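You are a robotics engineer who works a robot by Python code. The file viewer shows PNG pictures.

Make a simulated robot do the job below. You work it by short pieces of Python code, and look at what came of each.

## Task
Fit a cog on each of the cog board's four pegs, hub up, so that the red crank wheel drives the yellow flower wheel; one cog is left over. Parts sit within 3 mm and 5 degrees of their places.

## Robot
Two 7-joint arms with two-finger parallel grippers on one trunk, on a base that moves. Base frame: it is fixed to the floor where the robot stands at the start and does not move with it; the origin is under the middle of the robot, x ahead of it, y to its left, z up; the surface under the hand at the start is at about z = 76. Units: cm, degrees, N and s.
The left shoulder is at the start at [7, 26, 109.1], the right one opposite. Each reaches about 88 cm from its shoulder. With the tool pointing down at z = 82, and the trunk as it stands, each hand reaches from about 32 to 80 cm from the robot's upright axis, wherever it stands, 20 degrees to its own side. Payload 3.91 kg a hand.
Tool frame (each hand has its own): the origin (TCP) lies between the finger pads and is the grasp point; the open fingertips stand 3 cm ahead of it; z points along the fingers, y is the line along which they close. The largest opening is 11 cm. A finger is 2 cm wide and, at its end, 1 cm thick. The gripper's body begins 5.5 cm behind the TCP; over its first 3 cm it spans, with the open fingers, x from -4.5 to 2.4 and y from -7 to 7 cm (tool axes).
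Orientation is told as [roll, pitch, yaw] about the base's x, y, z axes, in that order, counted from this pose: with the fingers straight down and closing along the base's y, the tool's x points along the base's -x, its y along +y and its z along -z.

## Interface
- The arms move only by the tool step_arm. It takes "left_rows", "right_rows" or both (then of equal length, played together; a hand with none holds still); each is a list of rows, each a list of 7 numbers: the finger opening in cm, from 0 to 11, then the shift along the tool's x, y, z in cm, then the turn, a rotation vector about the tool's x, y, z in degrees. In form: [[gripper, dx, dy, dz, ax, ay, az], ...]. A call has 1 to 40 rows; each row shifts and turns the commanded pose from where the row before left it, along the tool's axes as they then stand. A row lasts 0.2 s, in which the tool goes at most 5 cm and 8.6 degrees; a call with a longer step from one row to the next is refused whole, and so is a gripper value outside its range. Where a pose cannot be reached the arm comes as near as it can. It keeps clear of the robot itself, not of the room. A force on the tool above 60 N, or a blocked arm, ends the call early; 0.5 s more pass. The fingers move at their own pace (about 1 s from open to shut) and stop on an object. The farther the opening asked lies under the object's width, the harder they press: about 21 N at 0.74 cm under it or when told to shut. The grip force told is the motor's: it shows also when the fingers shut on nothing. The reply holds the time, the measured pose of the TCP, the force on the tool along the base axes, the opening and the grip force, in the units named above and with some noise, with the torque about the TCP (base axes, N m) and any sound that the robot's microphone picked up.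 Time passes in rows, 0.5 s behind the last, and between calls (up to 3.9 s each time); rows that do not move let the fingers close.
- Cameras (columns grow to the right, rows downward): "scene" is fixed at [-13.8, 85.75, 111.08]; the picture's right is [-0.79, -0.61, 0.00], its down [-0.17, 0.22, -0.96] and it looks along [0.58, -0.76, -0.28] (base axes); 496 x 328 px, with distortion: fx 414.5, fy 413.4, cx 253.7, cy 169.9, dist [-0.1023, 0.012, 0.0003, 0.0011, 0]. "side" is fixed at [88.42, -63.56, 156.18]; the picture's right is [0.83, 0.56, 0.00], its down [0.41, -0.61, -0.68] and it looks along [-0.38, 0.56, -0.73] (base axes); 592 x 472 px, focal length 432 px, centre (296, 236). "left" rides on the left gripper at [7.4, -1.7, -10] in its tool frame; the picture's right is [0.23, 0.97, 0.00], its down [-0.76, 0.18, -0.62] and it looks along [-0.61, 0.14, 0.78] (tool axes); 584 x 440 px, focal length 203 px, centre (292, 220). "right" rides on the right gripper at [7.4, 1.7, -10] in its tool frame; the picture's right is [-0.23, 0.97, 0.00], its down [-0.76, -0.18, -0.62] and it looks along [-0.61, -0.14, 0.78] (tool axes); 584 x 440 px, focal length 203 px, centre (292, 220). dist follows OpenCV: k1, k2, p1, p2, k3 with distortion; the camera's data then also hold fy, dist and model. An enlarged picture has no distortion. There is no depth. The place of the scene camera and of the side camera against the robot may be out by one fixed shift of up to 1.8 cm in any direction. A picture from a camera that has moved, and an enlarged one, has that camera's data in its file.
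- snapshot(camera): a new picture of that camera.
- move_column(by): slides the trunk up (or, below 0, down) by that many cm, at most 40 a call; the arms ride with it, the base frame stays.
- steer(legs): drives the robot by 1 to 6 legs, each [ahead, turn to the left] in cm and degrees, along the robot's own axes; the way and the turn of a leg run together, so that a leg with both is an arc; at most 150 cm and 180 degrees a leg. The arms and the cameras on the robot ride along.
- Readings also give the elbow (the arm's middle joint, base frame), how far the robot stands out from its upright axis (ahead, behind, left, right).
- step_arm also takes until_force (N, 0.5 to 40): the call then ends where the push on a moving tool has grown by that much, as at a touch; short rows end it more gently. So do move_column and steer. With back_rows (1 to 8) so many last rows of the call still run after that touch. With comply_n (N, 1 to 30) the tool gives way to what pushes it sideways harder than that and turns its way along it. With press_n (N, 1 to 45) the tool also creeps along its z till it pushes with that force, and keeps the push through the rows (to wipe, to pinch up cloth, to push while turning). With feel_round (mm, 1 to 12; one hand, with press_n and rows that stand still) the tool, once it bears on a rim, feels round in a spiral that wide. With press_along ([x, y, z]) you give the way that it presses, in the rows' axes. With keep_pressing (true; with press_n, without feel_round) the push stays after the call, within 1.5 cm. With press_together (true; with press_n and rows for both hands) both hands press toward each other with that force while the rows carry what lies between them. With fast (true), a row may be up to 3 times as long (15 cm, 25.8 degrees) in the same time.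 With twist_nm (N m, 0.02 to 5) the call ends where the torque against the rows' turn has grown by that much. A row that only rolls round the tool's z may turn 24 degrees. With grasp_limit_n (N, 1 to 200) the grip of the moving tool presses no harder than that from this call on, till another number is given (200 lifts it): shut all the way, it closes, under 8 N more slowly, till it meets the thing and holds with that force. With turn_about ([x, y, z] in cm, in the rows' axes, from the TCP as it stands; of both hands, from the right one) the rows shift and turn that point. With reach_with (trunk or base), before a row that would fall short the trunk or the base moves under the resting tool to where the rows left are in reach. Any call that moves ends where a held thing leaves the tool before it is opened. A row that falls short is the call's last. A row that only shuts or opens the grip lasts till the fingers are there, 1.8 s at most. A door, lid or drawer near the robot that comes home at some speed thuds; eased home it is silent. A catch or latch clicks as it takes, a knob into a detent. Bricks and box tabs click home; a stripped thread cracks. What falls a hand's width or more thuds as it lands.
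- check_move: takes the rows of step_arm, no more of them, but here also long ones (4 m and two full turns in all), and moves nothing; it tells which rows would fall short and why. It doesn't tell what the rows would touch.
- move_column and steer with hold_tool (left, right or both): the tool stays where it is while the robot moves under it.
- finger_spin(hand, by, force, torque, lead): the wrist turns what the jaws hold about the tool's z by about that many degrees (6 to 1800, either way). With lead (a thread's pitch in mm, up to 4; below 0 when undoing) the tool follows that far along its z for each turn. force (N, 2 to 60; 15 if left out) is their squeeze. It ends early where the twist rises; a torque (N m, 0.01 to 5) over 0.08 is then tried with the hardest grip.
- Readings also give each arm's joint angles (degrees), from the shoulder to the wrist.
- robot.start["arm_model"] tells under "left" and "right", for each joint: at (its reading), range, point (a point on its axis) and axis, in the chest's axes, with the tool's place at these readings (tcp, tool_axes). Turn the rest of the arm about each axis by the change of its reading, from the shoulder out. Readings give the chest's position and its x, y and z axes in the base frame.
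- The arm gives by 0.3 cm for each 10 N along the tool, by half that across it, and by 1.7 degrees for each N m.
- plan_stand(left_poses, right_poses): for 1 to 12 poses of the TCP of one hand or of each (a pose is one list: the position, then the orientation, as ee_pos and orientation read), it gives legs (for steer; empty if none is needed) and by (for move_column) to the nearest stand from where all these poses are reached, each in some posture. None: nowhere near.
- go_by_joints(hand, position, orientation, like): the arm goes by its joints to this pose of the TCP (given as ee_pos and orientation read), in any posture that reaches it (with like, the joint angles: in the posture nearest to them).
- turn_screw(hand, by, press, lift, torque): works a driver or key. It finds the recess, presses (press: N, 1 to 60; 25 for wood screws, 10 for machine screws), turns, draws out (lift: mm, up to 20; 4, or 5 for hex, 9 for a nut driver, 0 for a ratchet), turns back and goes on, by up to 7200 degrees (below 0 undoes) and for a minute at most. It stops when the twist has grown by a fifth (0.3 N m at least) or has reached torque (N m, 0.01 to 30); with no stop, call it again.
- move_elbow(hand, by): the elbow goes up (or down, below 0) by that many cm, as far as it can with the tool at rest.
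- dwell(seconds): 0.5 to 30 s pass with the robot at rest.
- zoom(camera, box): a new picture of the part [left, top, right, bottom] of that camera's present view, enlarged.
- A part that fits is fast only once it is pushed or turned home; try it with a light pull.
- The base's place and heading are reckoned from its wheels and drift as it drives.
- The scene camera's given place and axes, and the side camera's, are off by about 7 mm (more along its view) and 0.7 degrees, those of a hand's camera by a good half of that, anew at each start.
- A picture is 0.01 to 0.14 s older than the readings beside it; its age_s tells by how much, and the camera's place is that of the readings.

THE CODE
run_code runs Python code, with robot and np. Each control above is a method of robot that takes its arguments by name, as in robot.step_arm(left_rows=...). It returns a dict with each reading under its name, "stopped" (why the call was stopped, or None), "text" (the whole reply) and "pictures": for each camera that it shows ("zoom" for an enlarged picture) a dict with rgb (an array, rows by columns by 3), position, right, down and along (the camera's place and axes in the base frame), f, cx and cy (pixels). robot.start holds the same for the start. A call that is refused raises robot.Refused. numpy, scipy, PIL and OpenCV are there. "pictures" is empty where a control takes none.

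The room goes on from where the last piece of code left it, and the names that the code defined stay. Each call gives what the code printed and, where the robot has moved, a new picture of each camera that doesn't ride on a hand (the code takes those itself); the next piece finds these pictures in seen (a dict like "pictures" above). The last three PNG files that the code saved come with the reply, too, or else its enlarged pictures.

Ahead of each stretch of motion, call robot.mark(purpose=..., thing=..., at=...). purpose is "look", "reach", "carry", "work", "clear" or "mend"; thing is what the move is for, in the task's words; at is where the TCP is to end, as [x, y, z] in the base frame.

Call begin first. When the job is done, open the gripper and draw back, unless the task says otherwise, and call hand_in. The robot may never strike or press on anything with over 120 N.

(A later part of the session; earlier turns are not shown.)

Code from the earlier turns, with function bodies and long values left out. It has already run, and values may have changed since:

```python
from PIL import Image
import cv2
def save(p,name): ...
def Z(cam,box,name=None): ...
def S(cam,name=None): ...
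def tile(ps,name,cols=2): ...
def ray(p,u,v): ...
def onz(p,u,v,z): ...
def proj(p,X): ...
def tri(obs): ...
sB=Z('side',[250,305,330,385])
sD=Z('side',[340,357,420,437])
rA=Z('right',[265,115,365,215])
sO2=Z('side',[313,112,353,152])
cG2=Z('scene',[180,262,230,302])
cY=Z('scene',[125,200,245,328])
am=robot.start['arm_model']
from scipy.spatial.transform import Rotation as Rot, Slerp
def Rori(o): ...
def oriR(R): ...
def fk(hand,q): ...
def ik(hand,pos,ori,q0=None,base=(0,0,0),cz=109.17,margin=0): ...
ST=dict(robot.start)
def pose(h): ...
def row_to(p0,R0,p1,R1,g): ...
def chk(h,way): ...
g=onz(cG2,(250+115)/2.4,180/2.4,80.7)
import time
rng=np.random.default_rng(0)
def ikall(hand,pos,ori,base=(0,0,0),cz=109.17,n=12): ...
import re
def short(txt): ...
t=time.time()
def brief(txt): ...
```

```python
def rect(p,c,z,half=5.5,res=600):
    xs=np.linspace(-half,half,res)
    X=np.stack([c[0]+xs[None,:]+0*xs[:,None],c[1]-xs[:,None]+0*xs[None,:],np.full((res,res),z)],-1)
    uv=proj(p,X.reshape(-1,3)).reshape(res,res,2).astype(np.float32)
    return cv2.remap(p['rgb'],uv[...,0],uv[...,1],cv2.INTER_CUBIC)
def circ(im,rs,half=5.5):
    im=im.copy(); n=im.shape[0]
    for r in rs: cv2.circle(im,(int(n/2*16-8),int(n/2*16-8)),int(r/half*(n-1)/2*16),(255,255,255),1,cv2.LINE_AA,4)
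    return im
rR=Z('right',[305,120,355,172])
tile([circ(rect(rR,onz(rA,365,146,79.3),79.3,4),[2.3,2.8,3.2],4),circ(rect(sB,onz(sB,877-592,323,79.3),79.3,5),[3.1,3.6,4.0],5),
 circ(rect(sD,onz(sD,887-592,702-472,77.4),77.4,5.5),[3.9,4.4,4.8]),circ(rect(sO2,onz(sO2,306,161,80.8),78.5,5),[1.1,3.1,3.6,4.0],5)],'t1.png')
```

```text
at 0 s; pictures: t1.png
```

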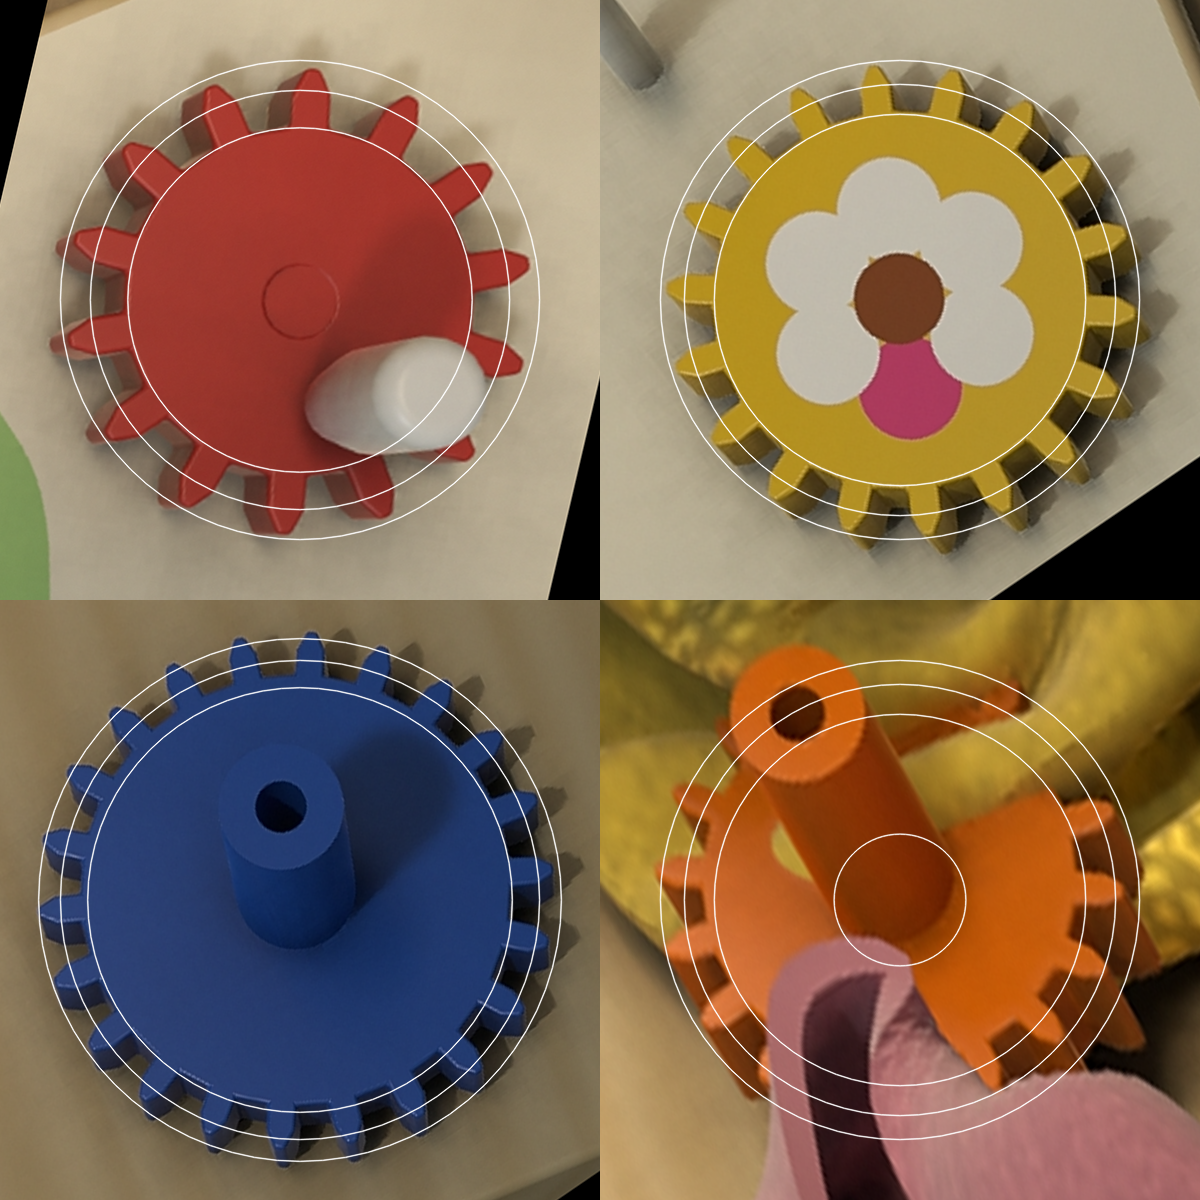

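```python
def virt(w,base,dz=0):
    c,s=np.cos(np.radians(base[2])),np.sin(np.radians(base[2])); x,y=w[0]-base[0],w[1]-base[1]
    return [c*x+s*y,-s*x+c*y,w[2]-dz,w[3],w[4],w[5]-base[2]]
nv=np.array([.924,.382]);tv=np.array([-.382,.924])
print('orange',brief(chk('left',[[32.2,39.6,93,0,0,-45],[32.2,39.6,82,0,0,-45]])))
for dz in (0,8):
  print('green here',dz,brief(chk('left',[[25.1,49.2,94-dz,0,0,-45],[25.1,49.2,82-dz,0,0,-45]])))
  for n0,t0,h in ((2.5,-28,18),(2.5,-31,20)):
    b=list(n0*nv+t0*tv)+[h]; print('dz',dz,np.round(b,1))
    W=[[82.7,-27.8,92,0,0,-70],[82.7,-27.8,81,0,0,-70],[75,-24,91,0,0,-70],[57.9,-13.5,90,0,0,-70],[57.9,-13.5,83,0,0,-70],[62,-8,90,0,0,-70],[68.8,-1.7,90,0,0,-70],[68.8,-1.7,82,0,0,-70],[60.6,-27.7,92,0,0,-90],[60.6,-27.7,84,0,0,-90]]
    print('  R',brief(chk('right',[virt(w,b,dz) for w in W])))
    W=[[50,10,95,0,0,-70],[56.2,-19.6,91,0,0,-100],[56.2,-19.6,83.5,0,0,-100]]
    print('  L p2',brief(chk('left',[virt(w,b,dz) for w in W])))
    for hh in (42,48):
        W=[[25.1,49.2,95,0,0,-30],[25.1,49.2,82,0,0,-30]]
        print('  L green',hh,brief(chk('left',[virt(w,b[:2]+[hh],dz) for w in W])))
```

```text
orange row 1: joint 3, 4 at its end 0.5/1.0
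green here 0 row 1: joint 3, 5 at its end 9.0/10.0
dz 0 [ 13.  -24.9  18. ]
  R every row is in reach
  L p2 row 2: the arm would meet the other arm 4.1/4.0
  L green 42 every row is in reach
  L green 48 every row is in reach
dz 0 [ 14.2 -27.7  20. ]
  R every row is in reach
  L p2 row 2: the arm would meet the other arm 1.8/2.0
  L green 42 every row is in reach
  L green 48 every row is in reach
green here 8 row 1: joint 3, 5 at its end 8.0/8.0
dz 8 [ 13.  -24.9  18. ]
  R every row is in reach
  L p2 row 2: the arm would meet the other arm 4.1/4.0
  L green 42 every row is in reach
  L green 48 every row is in reach
dz 8 [ 14.2 -27.7  20. ]
  R every row is in reach
  L p2 row 2: the arm would meet the other arm 1.8/2.0
  L green 42 every row is in reach
  L green 48 every row is in reach
at 0 s; pictures: scene, side
```

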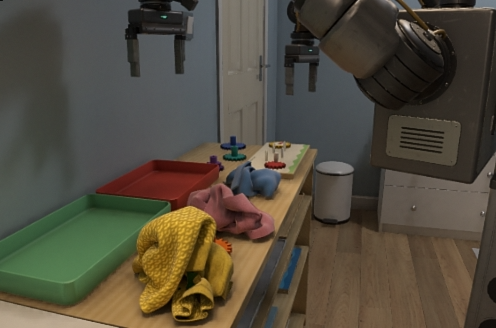

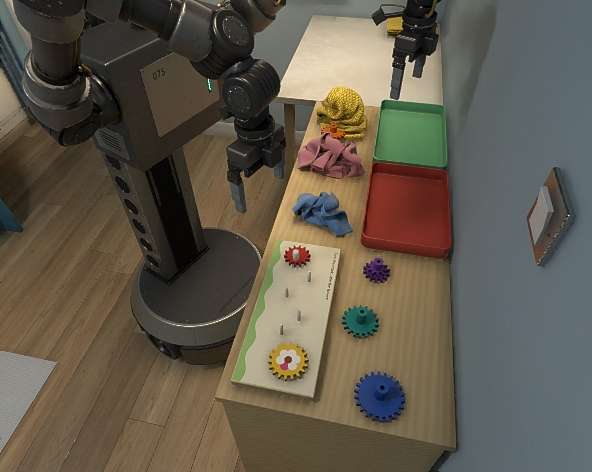

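```python
lA0=Z('left',[0,0,160,120]); lB0=Z('left',[0,100,160,220]); lC0=Z('left',[280,0,584,228]); 
sFull0=S('side'); cFull0=S('scene')
sCl0=Z('side',[280,75,400,175]); cCl0=Z('scene',[120,170,300,328])
def upd(r):
    for k,v in r.items():
        if k not in('pictures',): ST[k]=v
    return r
def show(r,h=None):
    print('stopped:',r['stopped'],'t',r.get('clock'))
    for hh in ([h] if h else ['left','right']):
        print(hh,r[hh+'_ee_pos'],r[hh+'_orientation'],'F',r[hh+'_force'],'T',r[hh+'_wrist_torque'],'open',r[hh+'_opening'],r[hh+'_gripper_force'],'q',r[hh+'_joint angles'])
    print('base',r['robot x, y, heading'],'chest',r['chest position'],{k:v for k,v in r.items() if k not in robot.start})
robot.mark(purpose='reach',thing='green cog',at=[25.1,49.2,82])
r=upd(robot.steer(legs=[[0,22]])); show(r); print(r['text'])
L1=S('left');R1=S('right'); tile([L1,R1],'t1.png')
```

```text
stopped: None t 2.2
left [43.07, 46.5, 108.77] [0.0, 0.0, 21.3] F [-0.2, -1.1, 0.4] T [0.02, -0.02, 0.01] open 11.0 0.0 q [134.6, 21.2, -126.9, 77.7, -83.7, 43.4, 135.1]
right [48.94, 3.55, 102.16] [0.0, 0.0, 21.4] F [-0.7, -0.2, 0.7] T [0.01, -0.01, 0.03] open 10.99 0.2 q [148.5, 8.5, -142.4, 112.9, -33.2, 40.2, -172.5]
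base [0.12, -0.18, 21.7] chest [-0.09, -0.03, 109.17] {}
clock: 2.2
left_ee_pos: [43.07, 46.5, 108.77]
left_orientation: [0.0, 0.0, 21.3]
left_force: [-0.2, -1.1, 0.4]
left_wrist_torque: [0.02, -0.02, 0.01]
left_opening: 11.0
left_gripper_force: 0.0
left_joint angles: [134.6, 21.2, -126.9, 77.7, -83.7, 43.4, 135.1]
left_elbow: [18.16, 47.58, 133.37]
right_ee_pos: [48.94, 3.55, 102.16]
right_orientation: [0.0, 0.0, 21.4]
right_force: [-0.7, -0.2, 0.7]
right_wrist_torque: [0.01, -0.01, 0.03]
right_opening: 10.99
right_gripper_force: 0.2
right_joint angles: [148.5, 8.5, -142.4, 112.9, -33.2, 40.2, -172.5]
right_elbow: [37.36, -17.41, 140.22]
trunk travel left (down, up): [-60.1, 33.9]
robot x, y, heading: [0.12, -0.18, 21.7]
stands out: [62.4, 28.4, 45.7, 36.9]
chest position: [-0.09, -0.03, 109.17]
chest axes: [[0.9312, 0.3646, -0.0003], [-0.3646, 0.9312, 0.0004], [0.0004, -0.0002, 1.0]]
at 2 s; pictures: scene, side, t1.png
```

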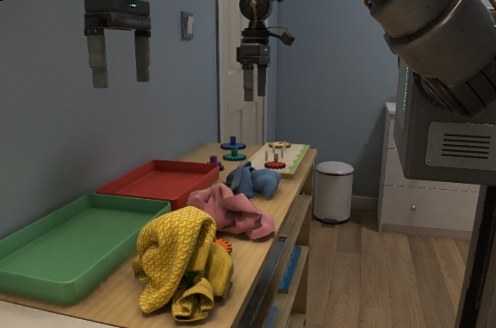

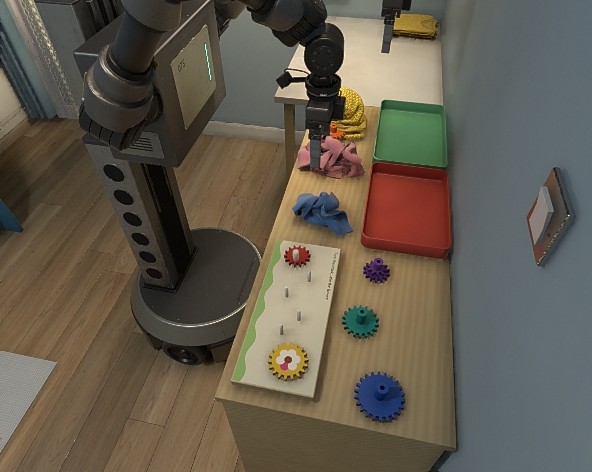

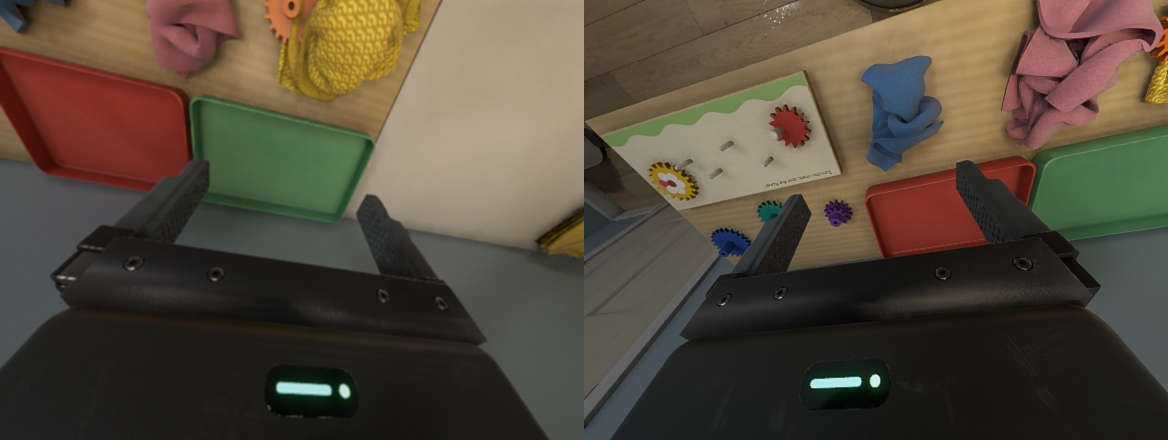

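```python
lO1=Z('left',[250,0,340,68]); lY1=Z('left',[255,0,445,143]); rB1=Z('right',[50,90,260,250]); rO1=Z('right',[500,0,584,100])
tile([lO1,lY1,rB1,rO1],'t1.png')
rR1=Z('right',[170,95,245,175]); rP1=Z('right',[55,130,165,212]); rPu1=Z('right',[225,190,285,235]); rBl1=Z('right',[115,195,205,265])
```

```text
at 2 s; pictures: t1.png
```

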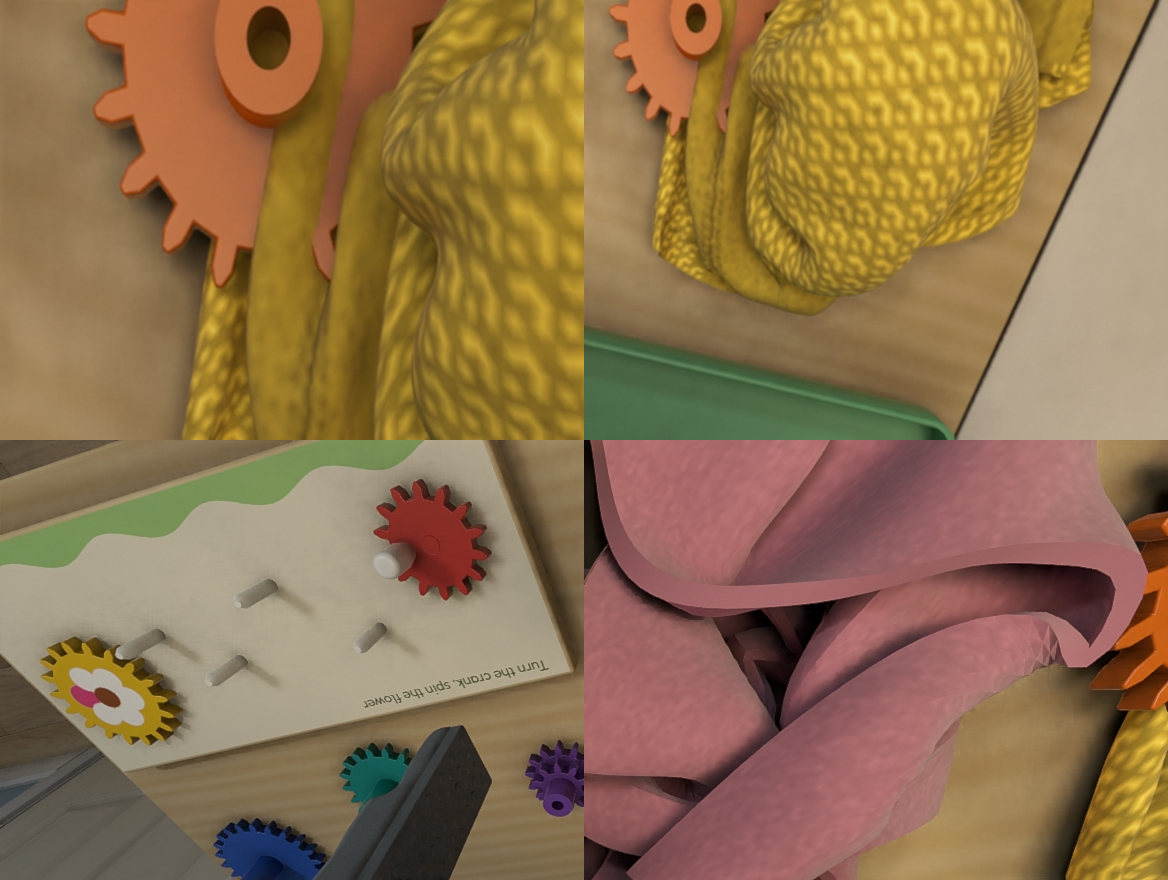

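```python
print('orange',tri([(sO2,306,161),(lO1,268,38)]))
print('cloth top',tri([(cFull0,188,207),(sFull0,340,90)]))
print('green',g)
CMD={h:pose(h) for h in('left','right')}
def plan(h,way,g0=None,vmax=22,wmax=40,amax=45,blend=3.0,start=None):
    """way: list of [x,y,z,r,p,yaw,grip]; smooth rows through them"""
    p0,R0_=start if start else CMD[h]
    g0=GR[h] if g0 is None else g0
    Ps=[p0]+[np.array(w[:3],float) for w in way]; Rs=[R0_]+[Rori(w[3:6]) for w in way]; Gs=[g0]+[w[6] for w in way]
    L=[0]
    for i in range(len(way)):
        a=np.degrees(Rot.from_matrix(Rs[i].T@Rs[i+1]).magnitude())
        L.append(L[-1]+max(np.linalg.norm(Ps[i+1]-Ps[i]),a*vmax/wmax,1e-3))
    L=np.array(L);T=L[-1]; v=min(vmax,np.sqrt(T*amax)); ta=v/amax; tt=T/v+ta
    n=max(1,int(np.ceil(tt/0.2))); ts=np.arange(1,n+1)/n*tt
    ss=np.where(ts<ta,.5*amax*ts**2,np.where(ts>tt-ta,T-.5*amax*(tt-ts)**2,v*(ts-ta/2))); ss=np.clip(ss,0,T); ss[-1]=T
    sl=Slerp(L,Rot.from_matrix(np.array(Rs))); PA=np.array(Ps)
    rows=[];p,R=p0,R0_
    for s in ss:
        b=min(blend,s,T-s); w=np.clip(np.linspace(s-b,s+b,9),0,T)
        p1=np.array([np.interp(w,L,PA[:,k]).mean() for k in range(3)]); R1=sl(w).mean().as_matrix()
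        rows.append(row_to(p,R,p1,R1,round(float(np.interp(s,L,Gs)),2))); p,R=p1,R1
    return rows,(p,R),Gs[-1]
GR={'left':11,'right':11}
def go(h,way,check=True,kw={},**k):
    rows,end,gr=plan(h,way,**k)
    if check:
        t=robot.check_move(**{h+'_rows':rows})['text']
        if 'every row' not in t: print('NOT MOVED',t); return None
    r=upd(robot.step_arm(**{h+'_rows':rows},**kw)); GR[h]=gr
    CMD[h]=end if not r['stopped'] else pose(h)
    show(r,h); return r
rows,_,_=plan('left',[[25.1,49.2,94,0,0,-48,5]]); print(len(rows),robot.check_move(left_rows=rows+[[5,0,0,12,0,0,0]])['text'])
print(ik('left',[25.1,49.2,82],[0,0,-48],base=(0,0,21.4)))
```

```text
orange (array([32.385, 39.189, 81.071]), [0.036, 0.036])
cloth top (array([29.369, 46.136, 88.794]), [0.476, 0.476])
green [25.122 49.234 80.7  ]
12 every row is in reach
(array([ 118.534,   51.744, -134.727,  125.994,  -62.703,    1.884,
         88.46 ]), np.float64(0.00034631581205064784))
at 2 s; pictures: scene, side
```

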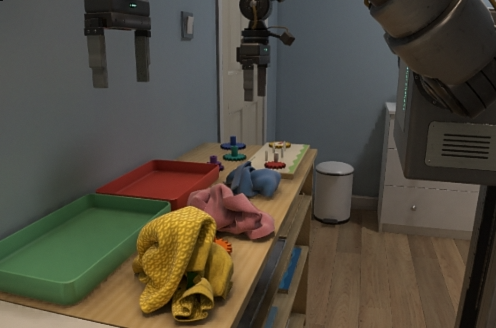

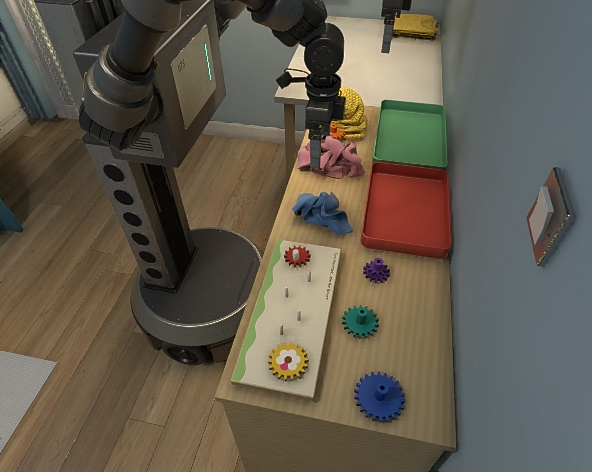

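```python
robot.mark(purpose='reach',thing='green cog',at=[25.1,49.2,94])
r=go('left',[[26,49.1,98,0,0,-40,7],[25.1,49.2,94,0,0,-48,6.5]])
L2=S('left'); c2=Z('scene',[110,110,290,328]); ST2=dict(ST)
Image.fromarray(cv2.resize(L2['rgb'],None,fx=2,fy=2,interpolation=cv2.INTER_CUBIC)).save('t1.png')
print(proj(L2,g))
u,v=proj(L2,g); lG2=Z('left',[int(u-80),int(v-70),int(u+80),int(v+50)]); tile([lG2,c2],'t2.png')
```

```text
stopped: None t 5.1
left [25.11, 49.11, 94.15] [-0.1, -0.2, -47.9] F [0.0, -0.7, 0.6] T [-0.04, 0.01, 0.0] open 6.59 0.0 q [138.1, 51.2, -133.4, 127.6, -70.2, 20.3, 89.6]
base [0.12, -0.18, 21.7] chest [-0.11, 0.0, 109.15] {"left joints allow a turn about the tool's z of": [260.0, -80.0]}
[293.555 142.954]
at 5 s; pictures: scene, side, t1.png, t2.png
```

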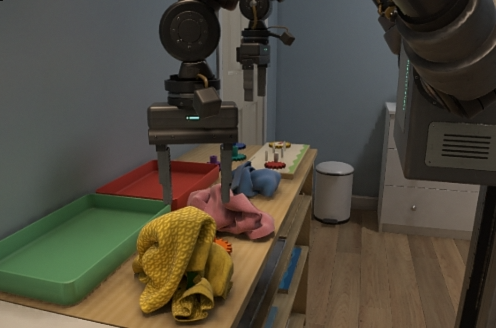

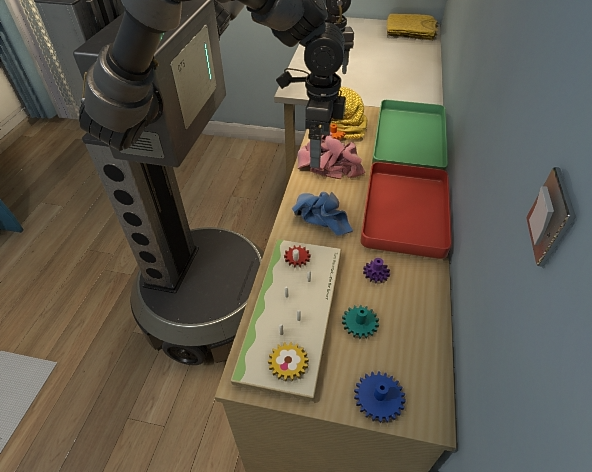

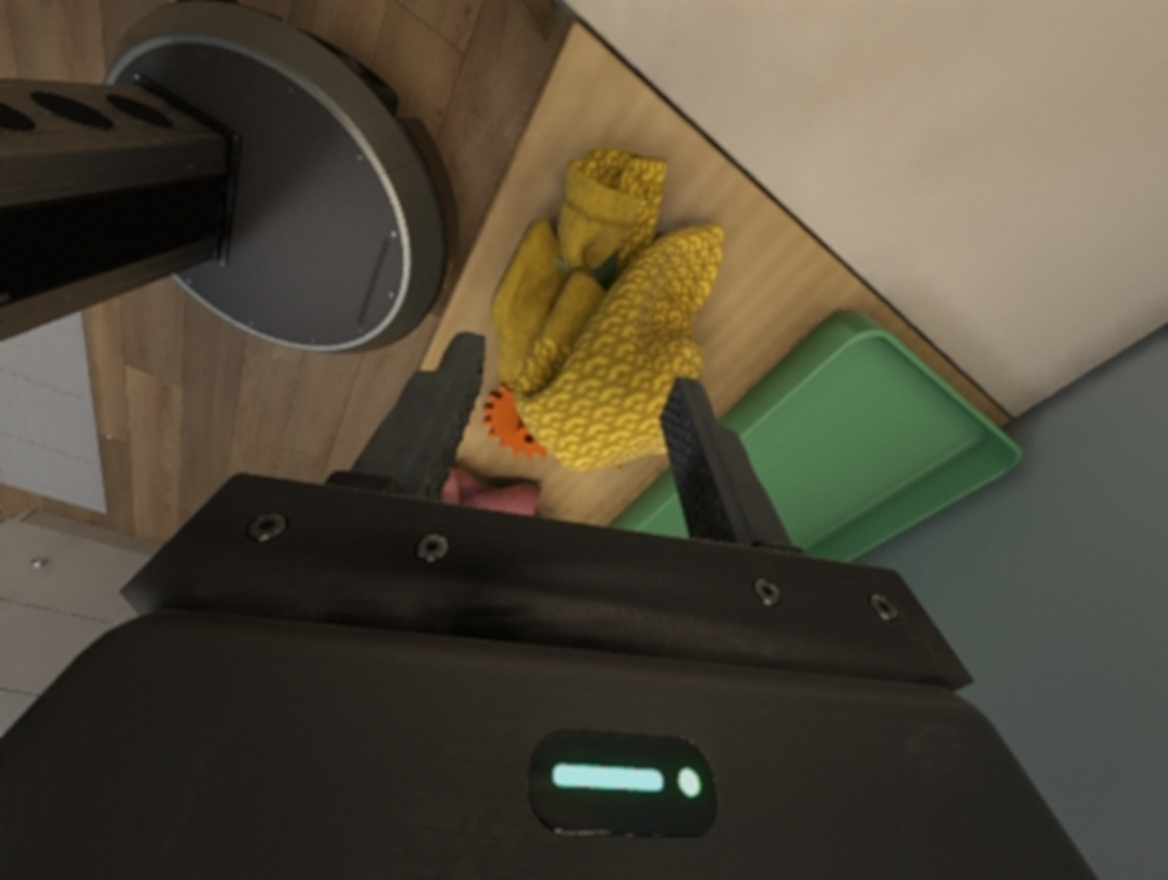

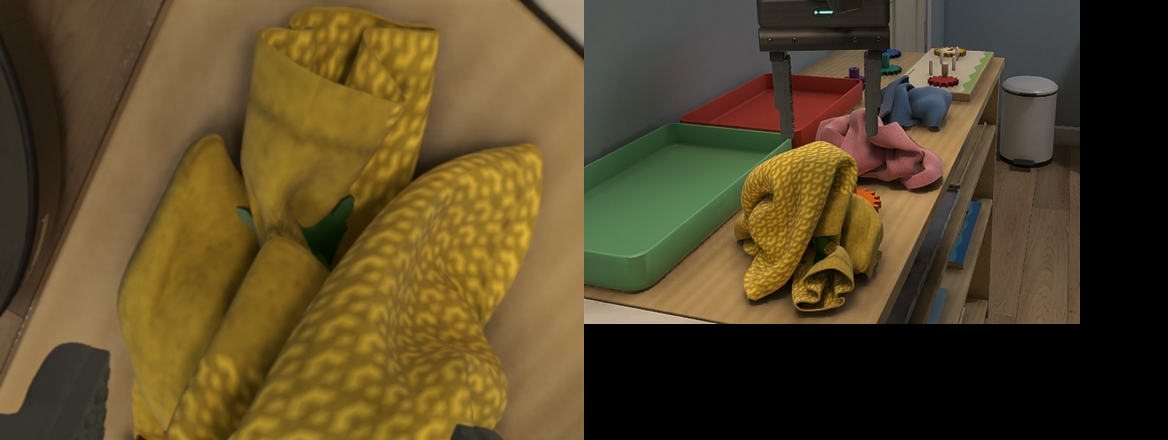

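```python
def gam(p,g_=0.6,s=1):
    im=p['rgb'] if isinstance(p,dict) else p
    im=np.clip(255*(im/255.)**g_,0,255).astype(np.uint8)
    return cv2.resize(im,None,fx=s,fy=s,interpolation=cv2.INTER_CUBIC) if s!=1 else im
def dots(p,Xs,im=None,col=(255,0,0)):
    im=(p['rgb'] if im is None else im).copy(); s=im.shape[0]/p['rgb'].shape[0]
    for u,v in proj(p,np.array(Xs)).reshape(-1,2):
        if abs(u)<5000 and abs(v)<5000: cv2.circle(im,(int((u*s-.5)*16),int((v*s-.5)*16)),20,col,-1,cv2.LINE_AA,4)
    return im
lG2b=Z('left',[265,115,325,160]); cF=Z('scene',[150,160,240,220])
p,R=pose('left'); o=ST['left_opening']/2
tips=[p+R@np.array([x,s*(o+y),3]) for x in(-1,1) for y in(0,1) for s in(-1,1)]
tile([gam(lG2b),circ(gam(rect(lG2b,g,78.5,5)),[1.1,2.3,3.1],5),circ(gam(rect(cG2,g,78.5,5)),[1.1,2.3,3.1],5),dots(L2,tips,gam(L2))],'t1.png')
Image.fromarray(dots(cF,tips,gam(cF,.6,2))).save('t2.png')
lO2=Z('left',[230,180,300,235]); lT2=Z('left',[200,150,370,230])
tile([gam(lO2),circ(gam(rect(lO2,[32.385,39.19],78.6,5)),[1.1,3.1,3.9],5),dots(lT2,tips,gam(lT2))],'t3.png')
```

```text
at 5 s; pictures: t1.png, t2.png, t3.png
```

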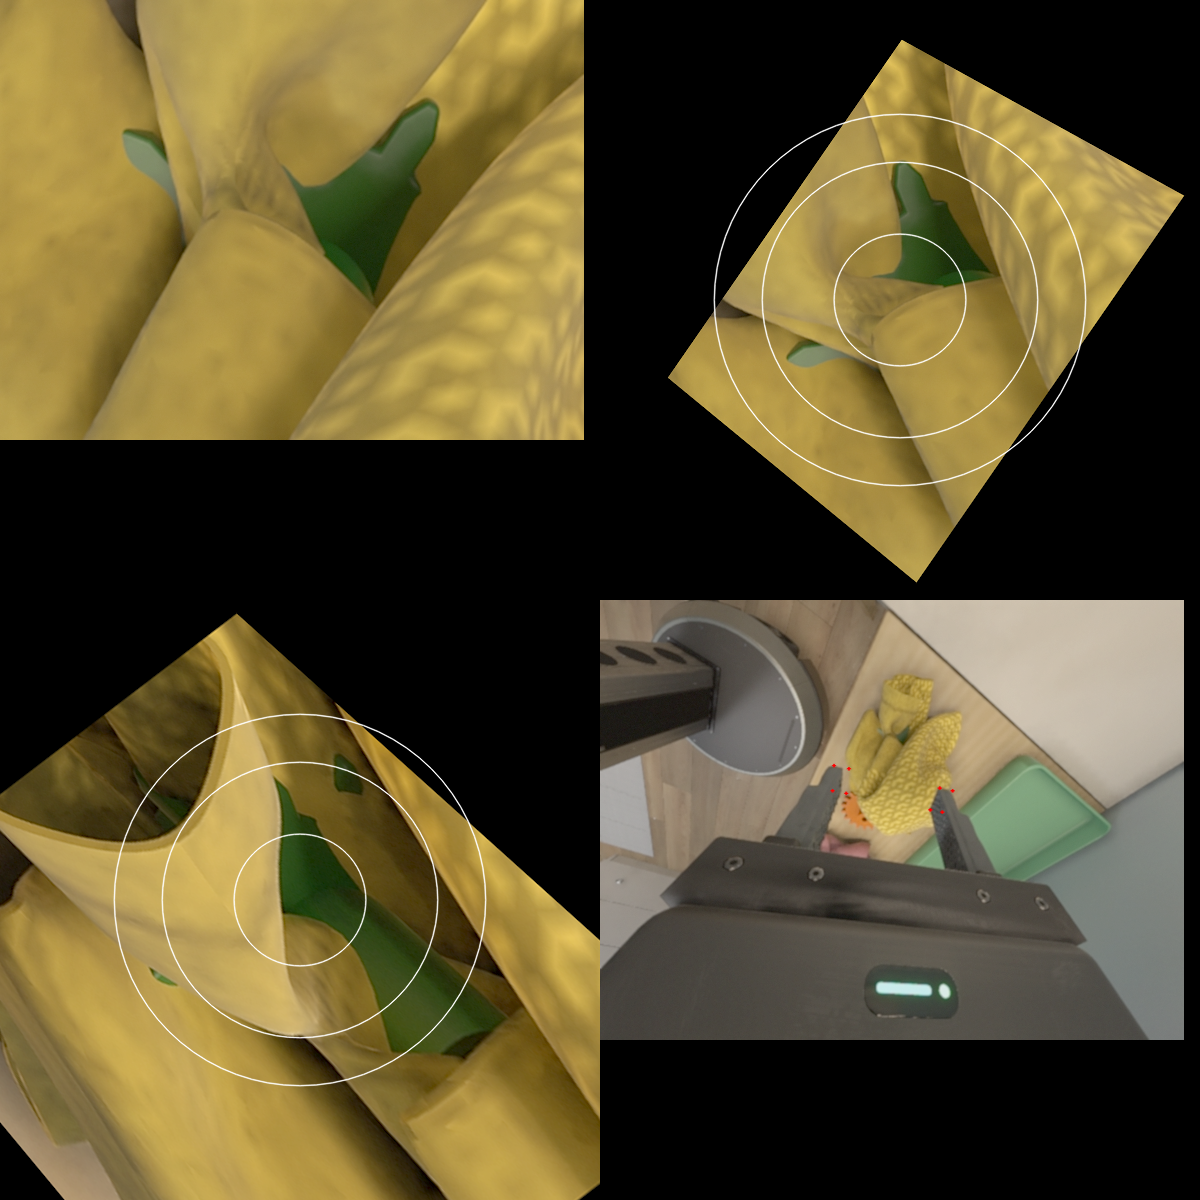

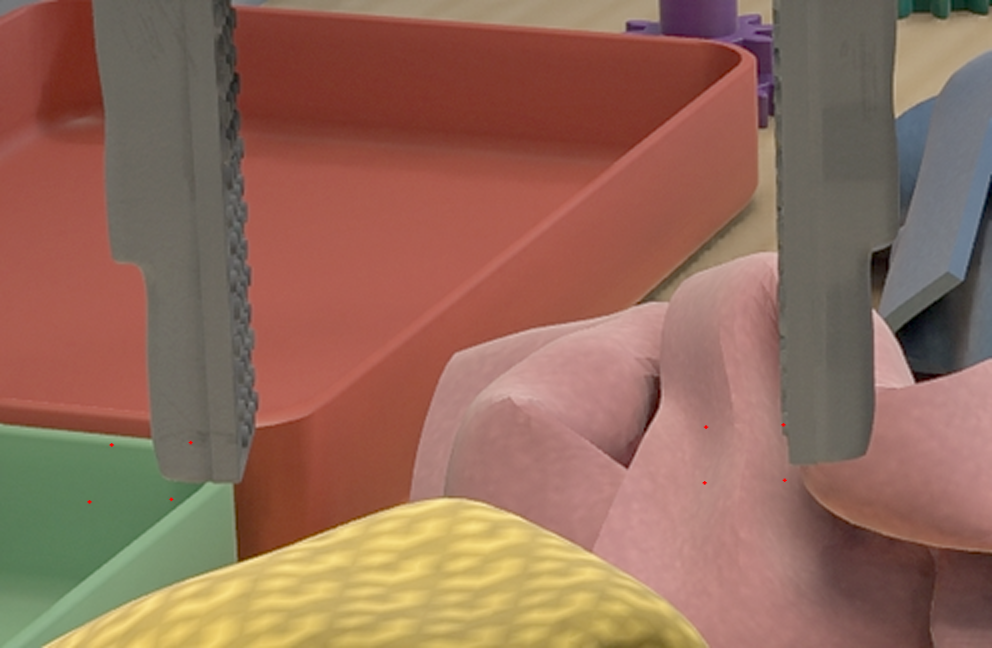

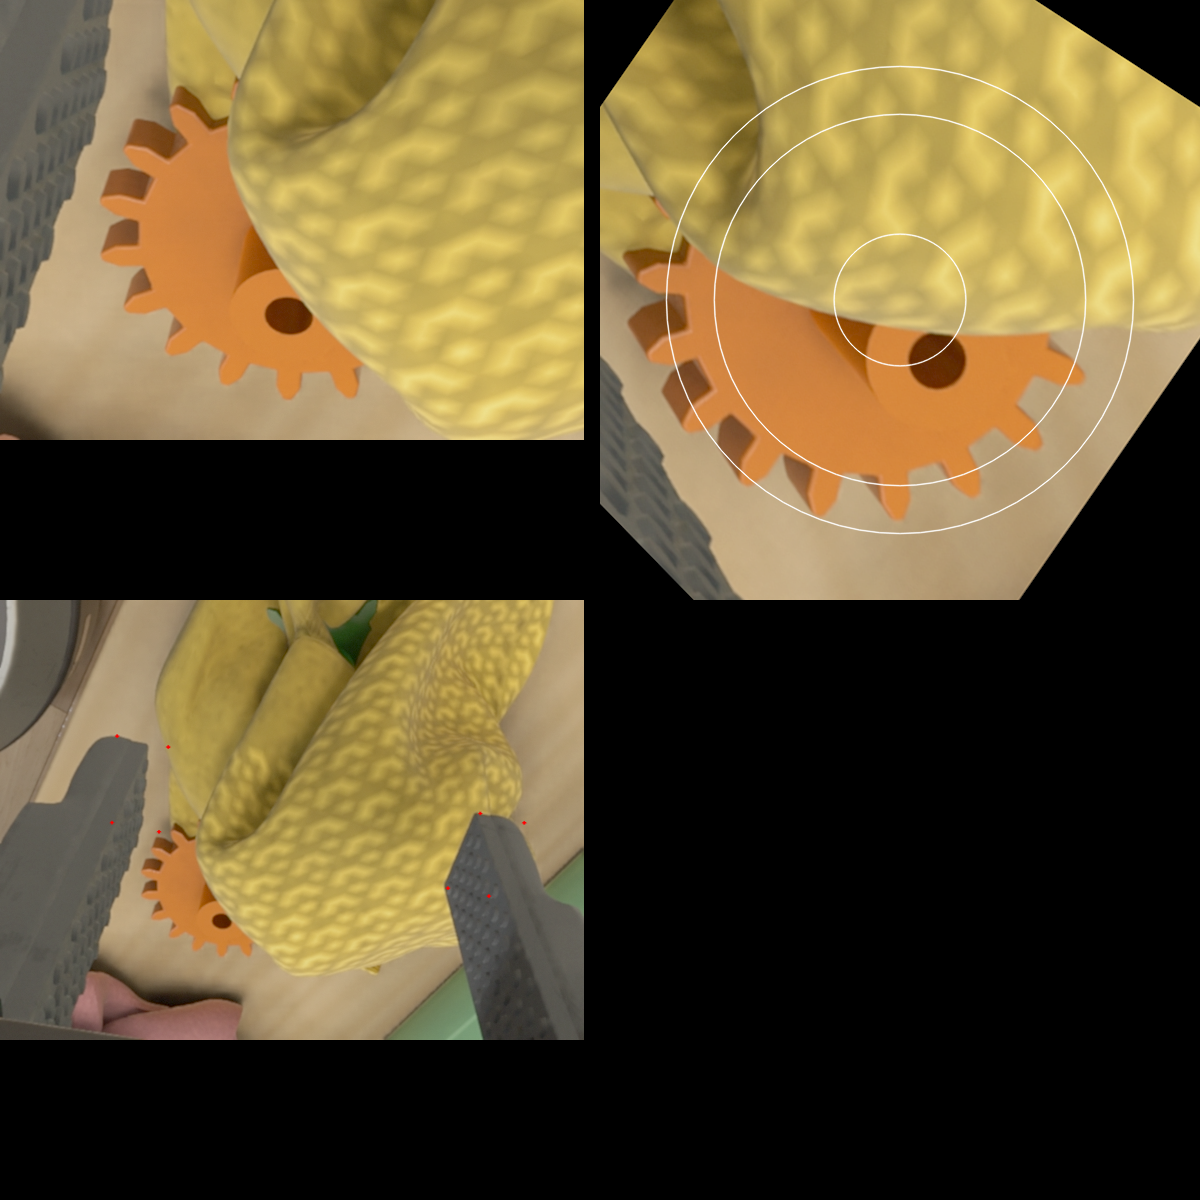

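```python
robot.mark(purpose='reach',thing='green cog',at=[26.5,48.9,82])
r=go('left',[[26.5,48.9,92,0,0,-48,5.5],[26.5,48.9,86.5,0,0,-48,5.0]],kw=dict(until_force=3),vmax=5,blend=1)
L3=S('left'); c3=Z('scene',[125,200,245,328]); ST3=dict(ST)
tile([gam(L3),gam(c3),gam(L2),gam(cY)],'t1.png')
```

```text
stopped: None t 8.9
left [26.4, 48.9, 86.5] [-0.3, -0.1, -47.9] F [0.3, 0.2, -0.1] T [-0.01, 0.0, -0.01] open 4.93 0.1 q [122.5, 51.5, -129.5, 125.5, -68.1, 8.9, 89.5]
base [0.12, -0.18, 21.7] chest [-0.08, 0.03, 109.27] {"left joints allow a turn about the tool's z of": [260.0, -80.0]}
at 9 s; pictures: scene, side, t1.png
```

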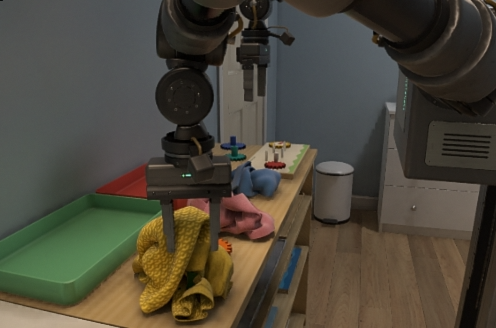

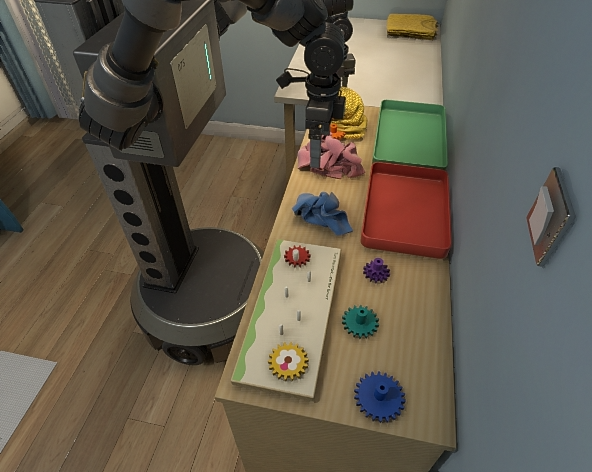

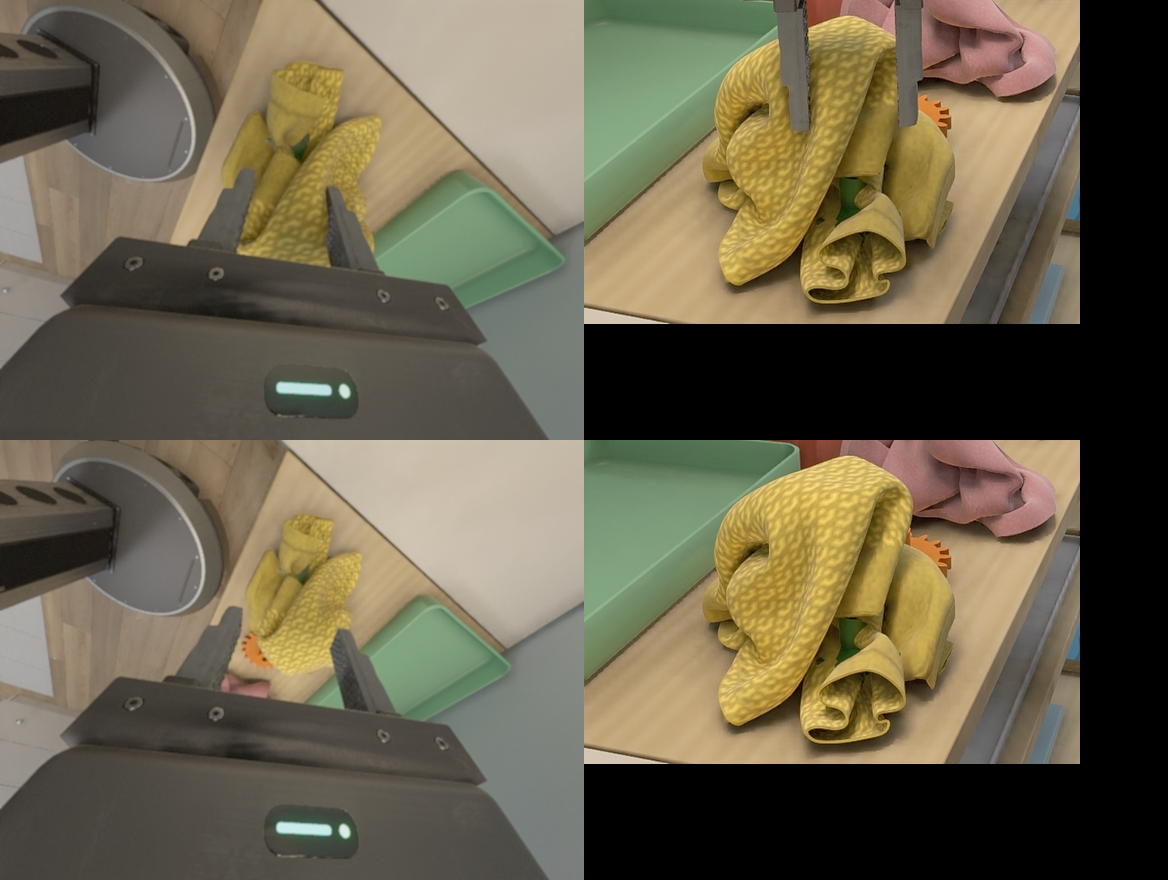

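```python
lG3=Z('left',[255,120,335,180]); cG3=Z('scene',[155,230,245,300])
print(tri([(lG2b,428,104),(cG2,226/2.4,562/2.4)]))
tile([gam(lG3),circ(gam(rect(lG3,[26.5,48.9],78.3,5)),[1.1,2.3,3.1],5),circ(gam(rect(lG2b,[26.5,48.9],78.3,5)),[1.1,2.3,3.1],5),circ(gam(rect(lG3,[26.5,48.9],80.6,5)),[1.1],5)],'t1.png')
```

```text
(array([24.902, 51.326, 78.564]), [0.227, 0.227])
at 9 s; pictures: t1.png
```

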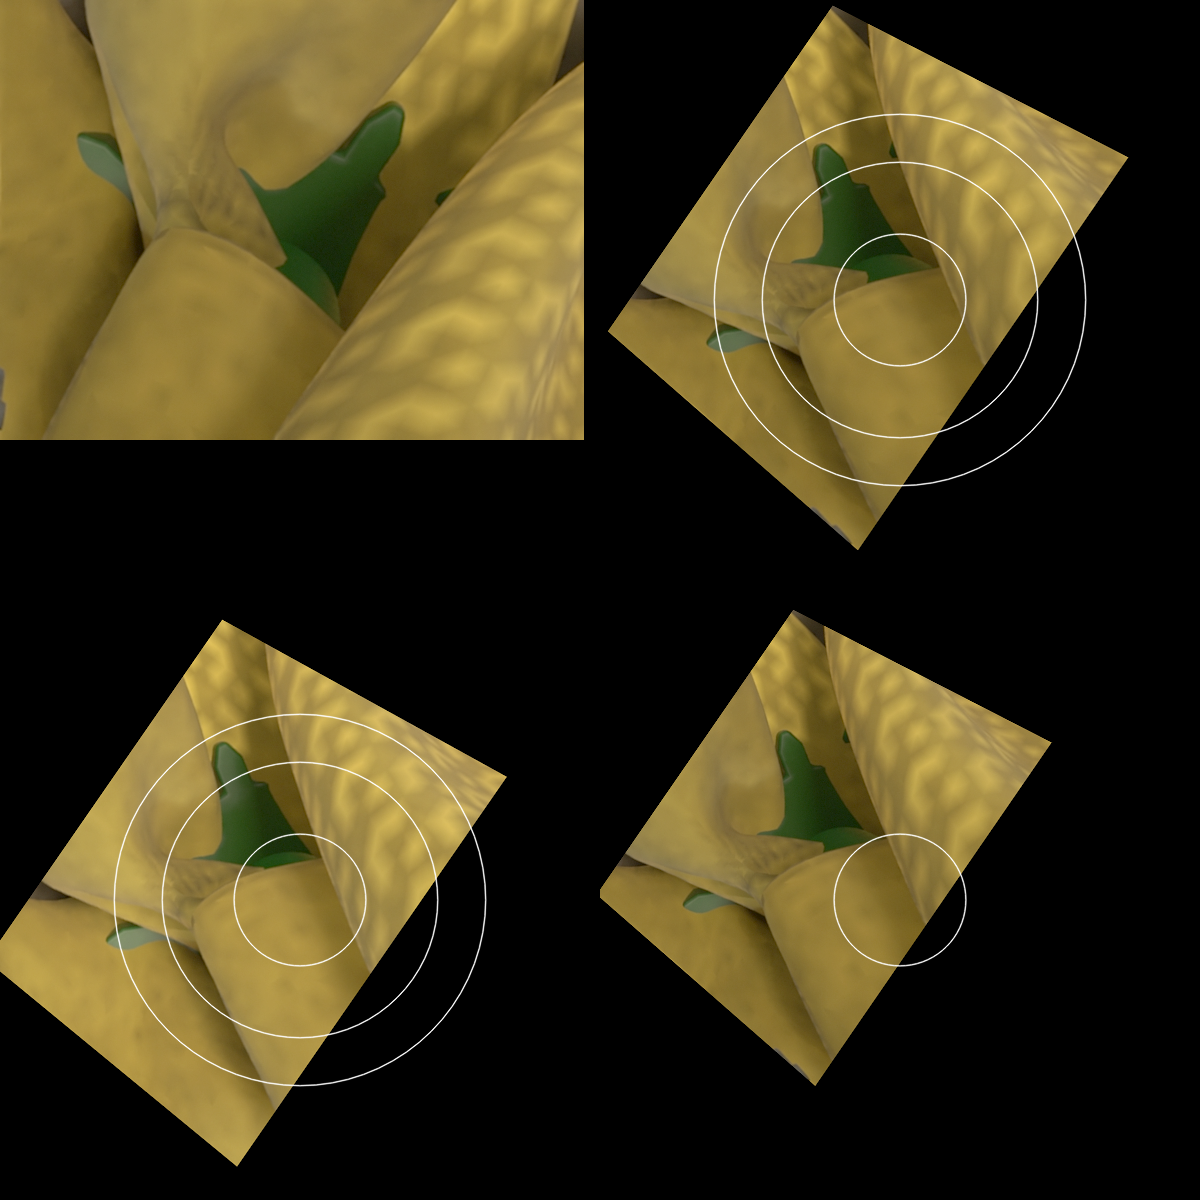

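```python
r=go('left',[[26.5,48.82,82.1,0,0,-48,4.4]],kw=dict(until_force=3),vmax=5,blend=1)
L4=S('left'); c4=Z('scene',[125,200,245,328]); ST4=dict(ST); cG4=Z('scene',[160,250,240,310]); lG4=Z('left',[220,110,380,230])
tile([gam(L4),gam(c4),gam(lG4),gam(cG4)],'t1.png')
```

```text
stopped: None t 11.2
left [26.4, 48.8, 82.08] [0.3, -0.1, -47.8] F [-0.7, 0.5, 0.2] T [0.0, 0.03, 0.02] open 4.34 0.0 q [113.7, 52.1, -126.8, 124.3, -67.3, 2.0, 88.8]
base [0.12, -0.18, 21.7] chest [-0.09, 0.04, 109.22] {"left joints allow a turn about the tool's z of": [260.0, -80.0]}
at 11 s; pictures: scene, side, t1.png
```

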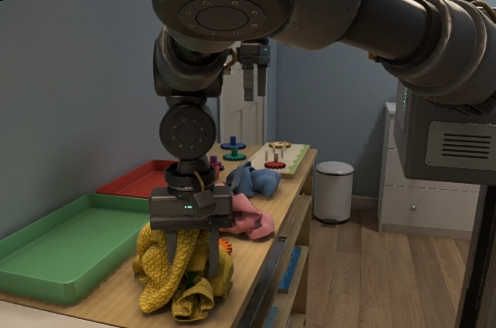

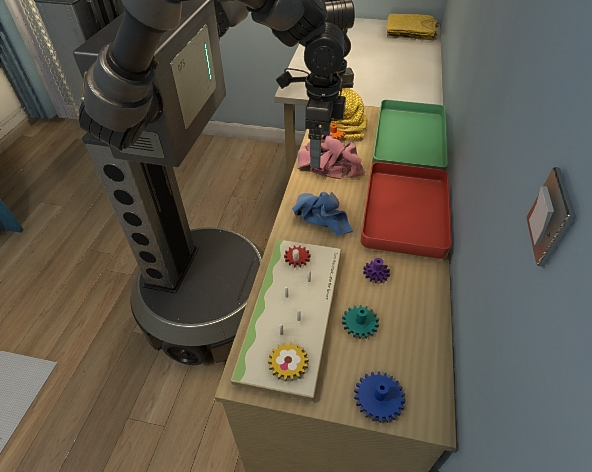

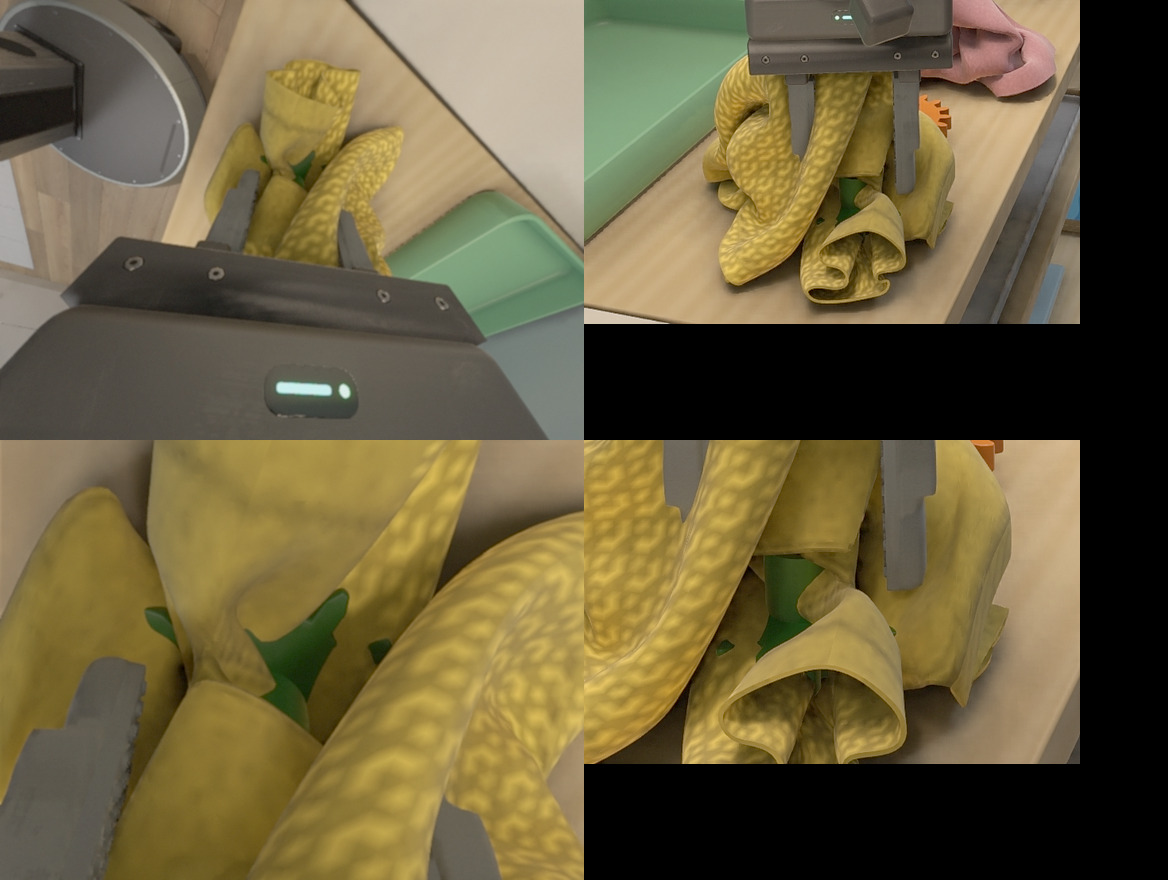

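```python
lG4b=Z('left',[250,135,340,203]); lF4=Z('left',[220,155,280,200])
tile([gam(lG2b),gam(lG3),gam(lG4b),gam(lF4)],'t1.png')
ims=[]
for z in (77.6,78.0,78.4):
    a=rect(lG2b,[25.3,49.8],z,3).astype(float);b=rect(lG4b,[25.3,49.8],z,3).astype(float)
    ga=(a[...,1]>a[...,0]*1.05)*255;gb=(b[...,1]>b[...,0]*1.05)*255
    ims.append(np.stack([ga,gb,gb],-1).astype(np.uint8))
tile(ims,'t2.png',3)
```

```text
at 11 s; pictures: t1.png, t2.png
```

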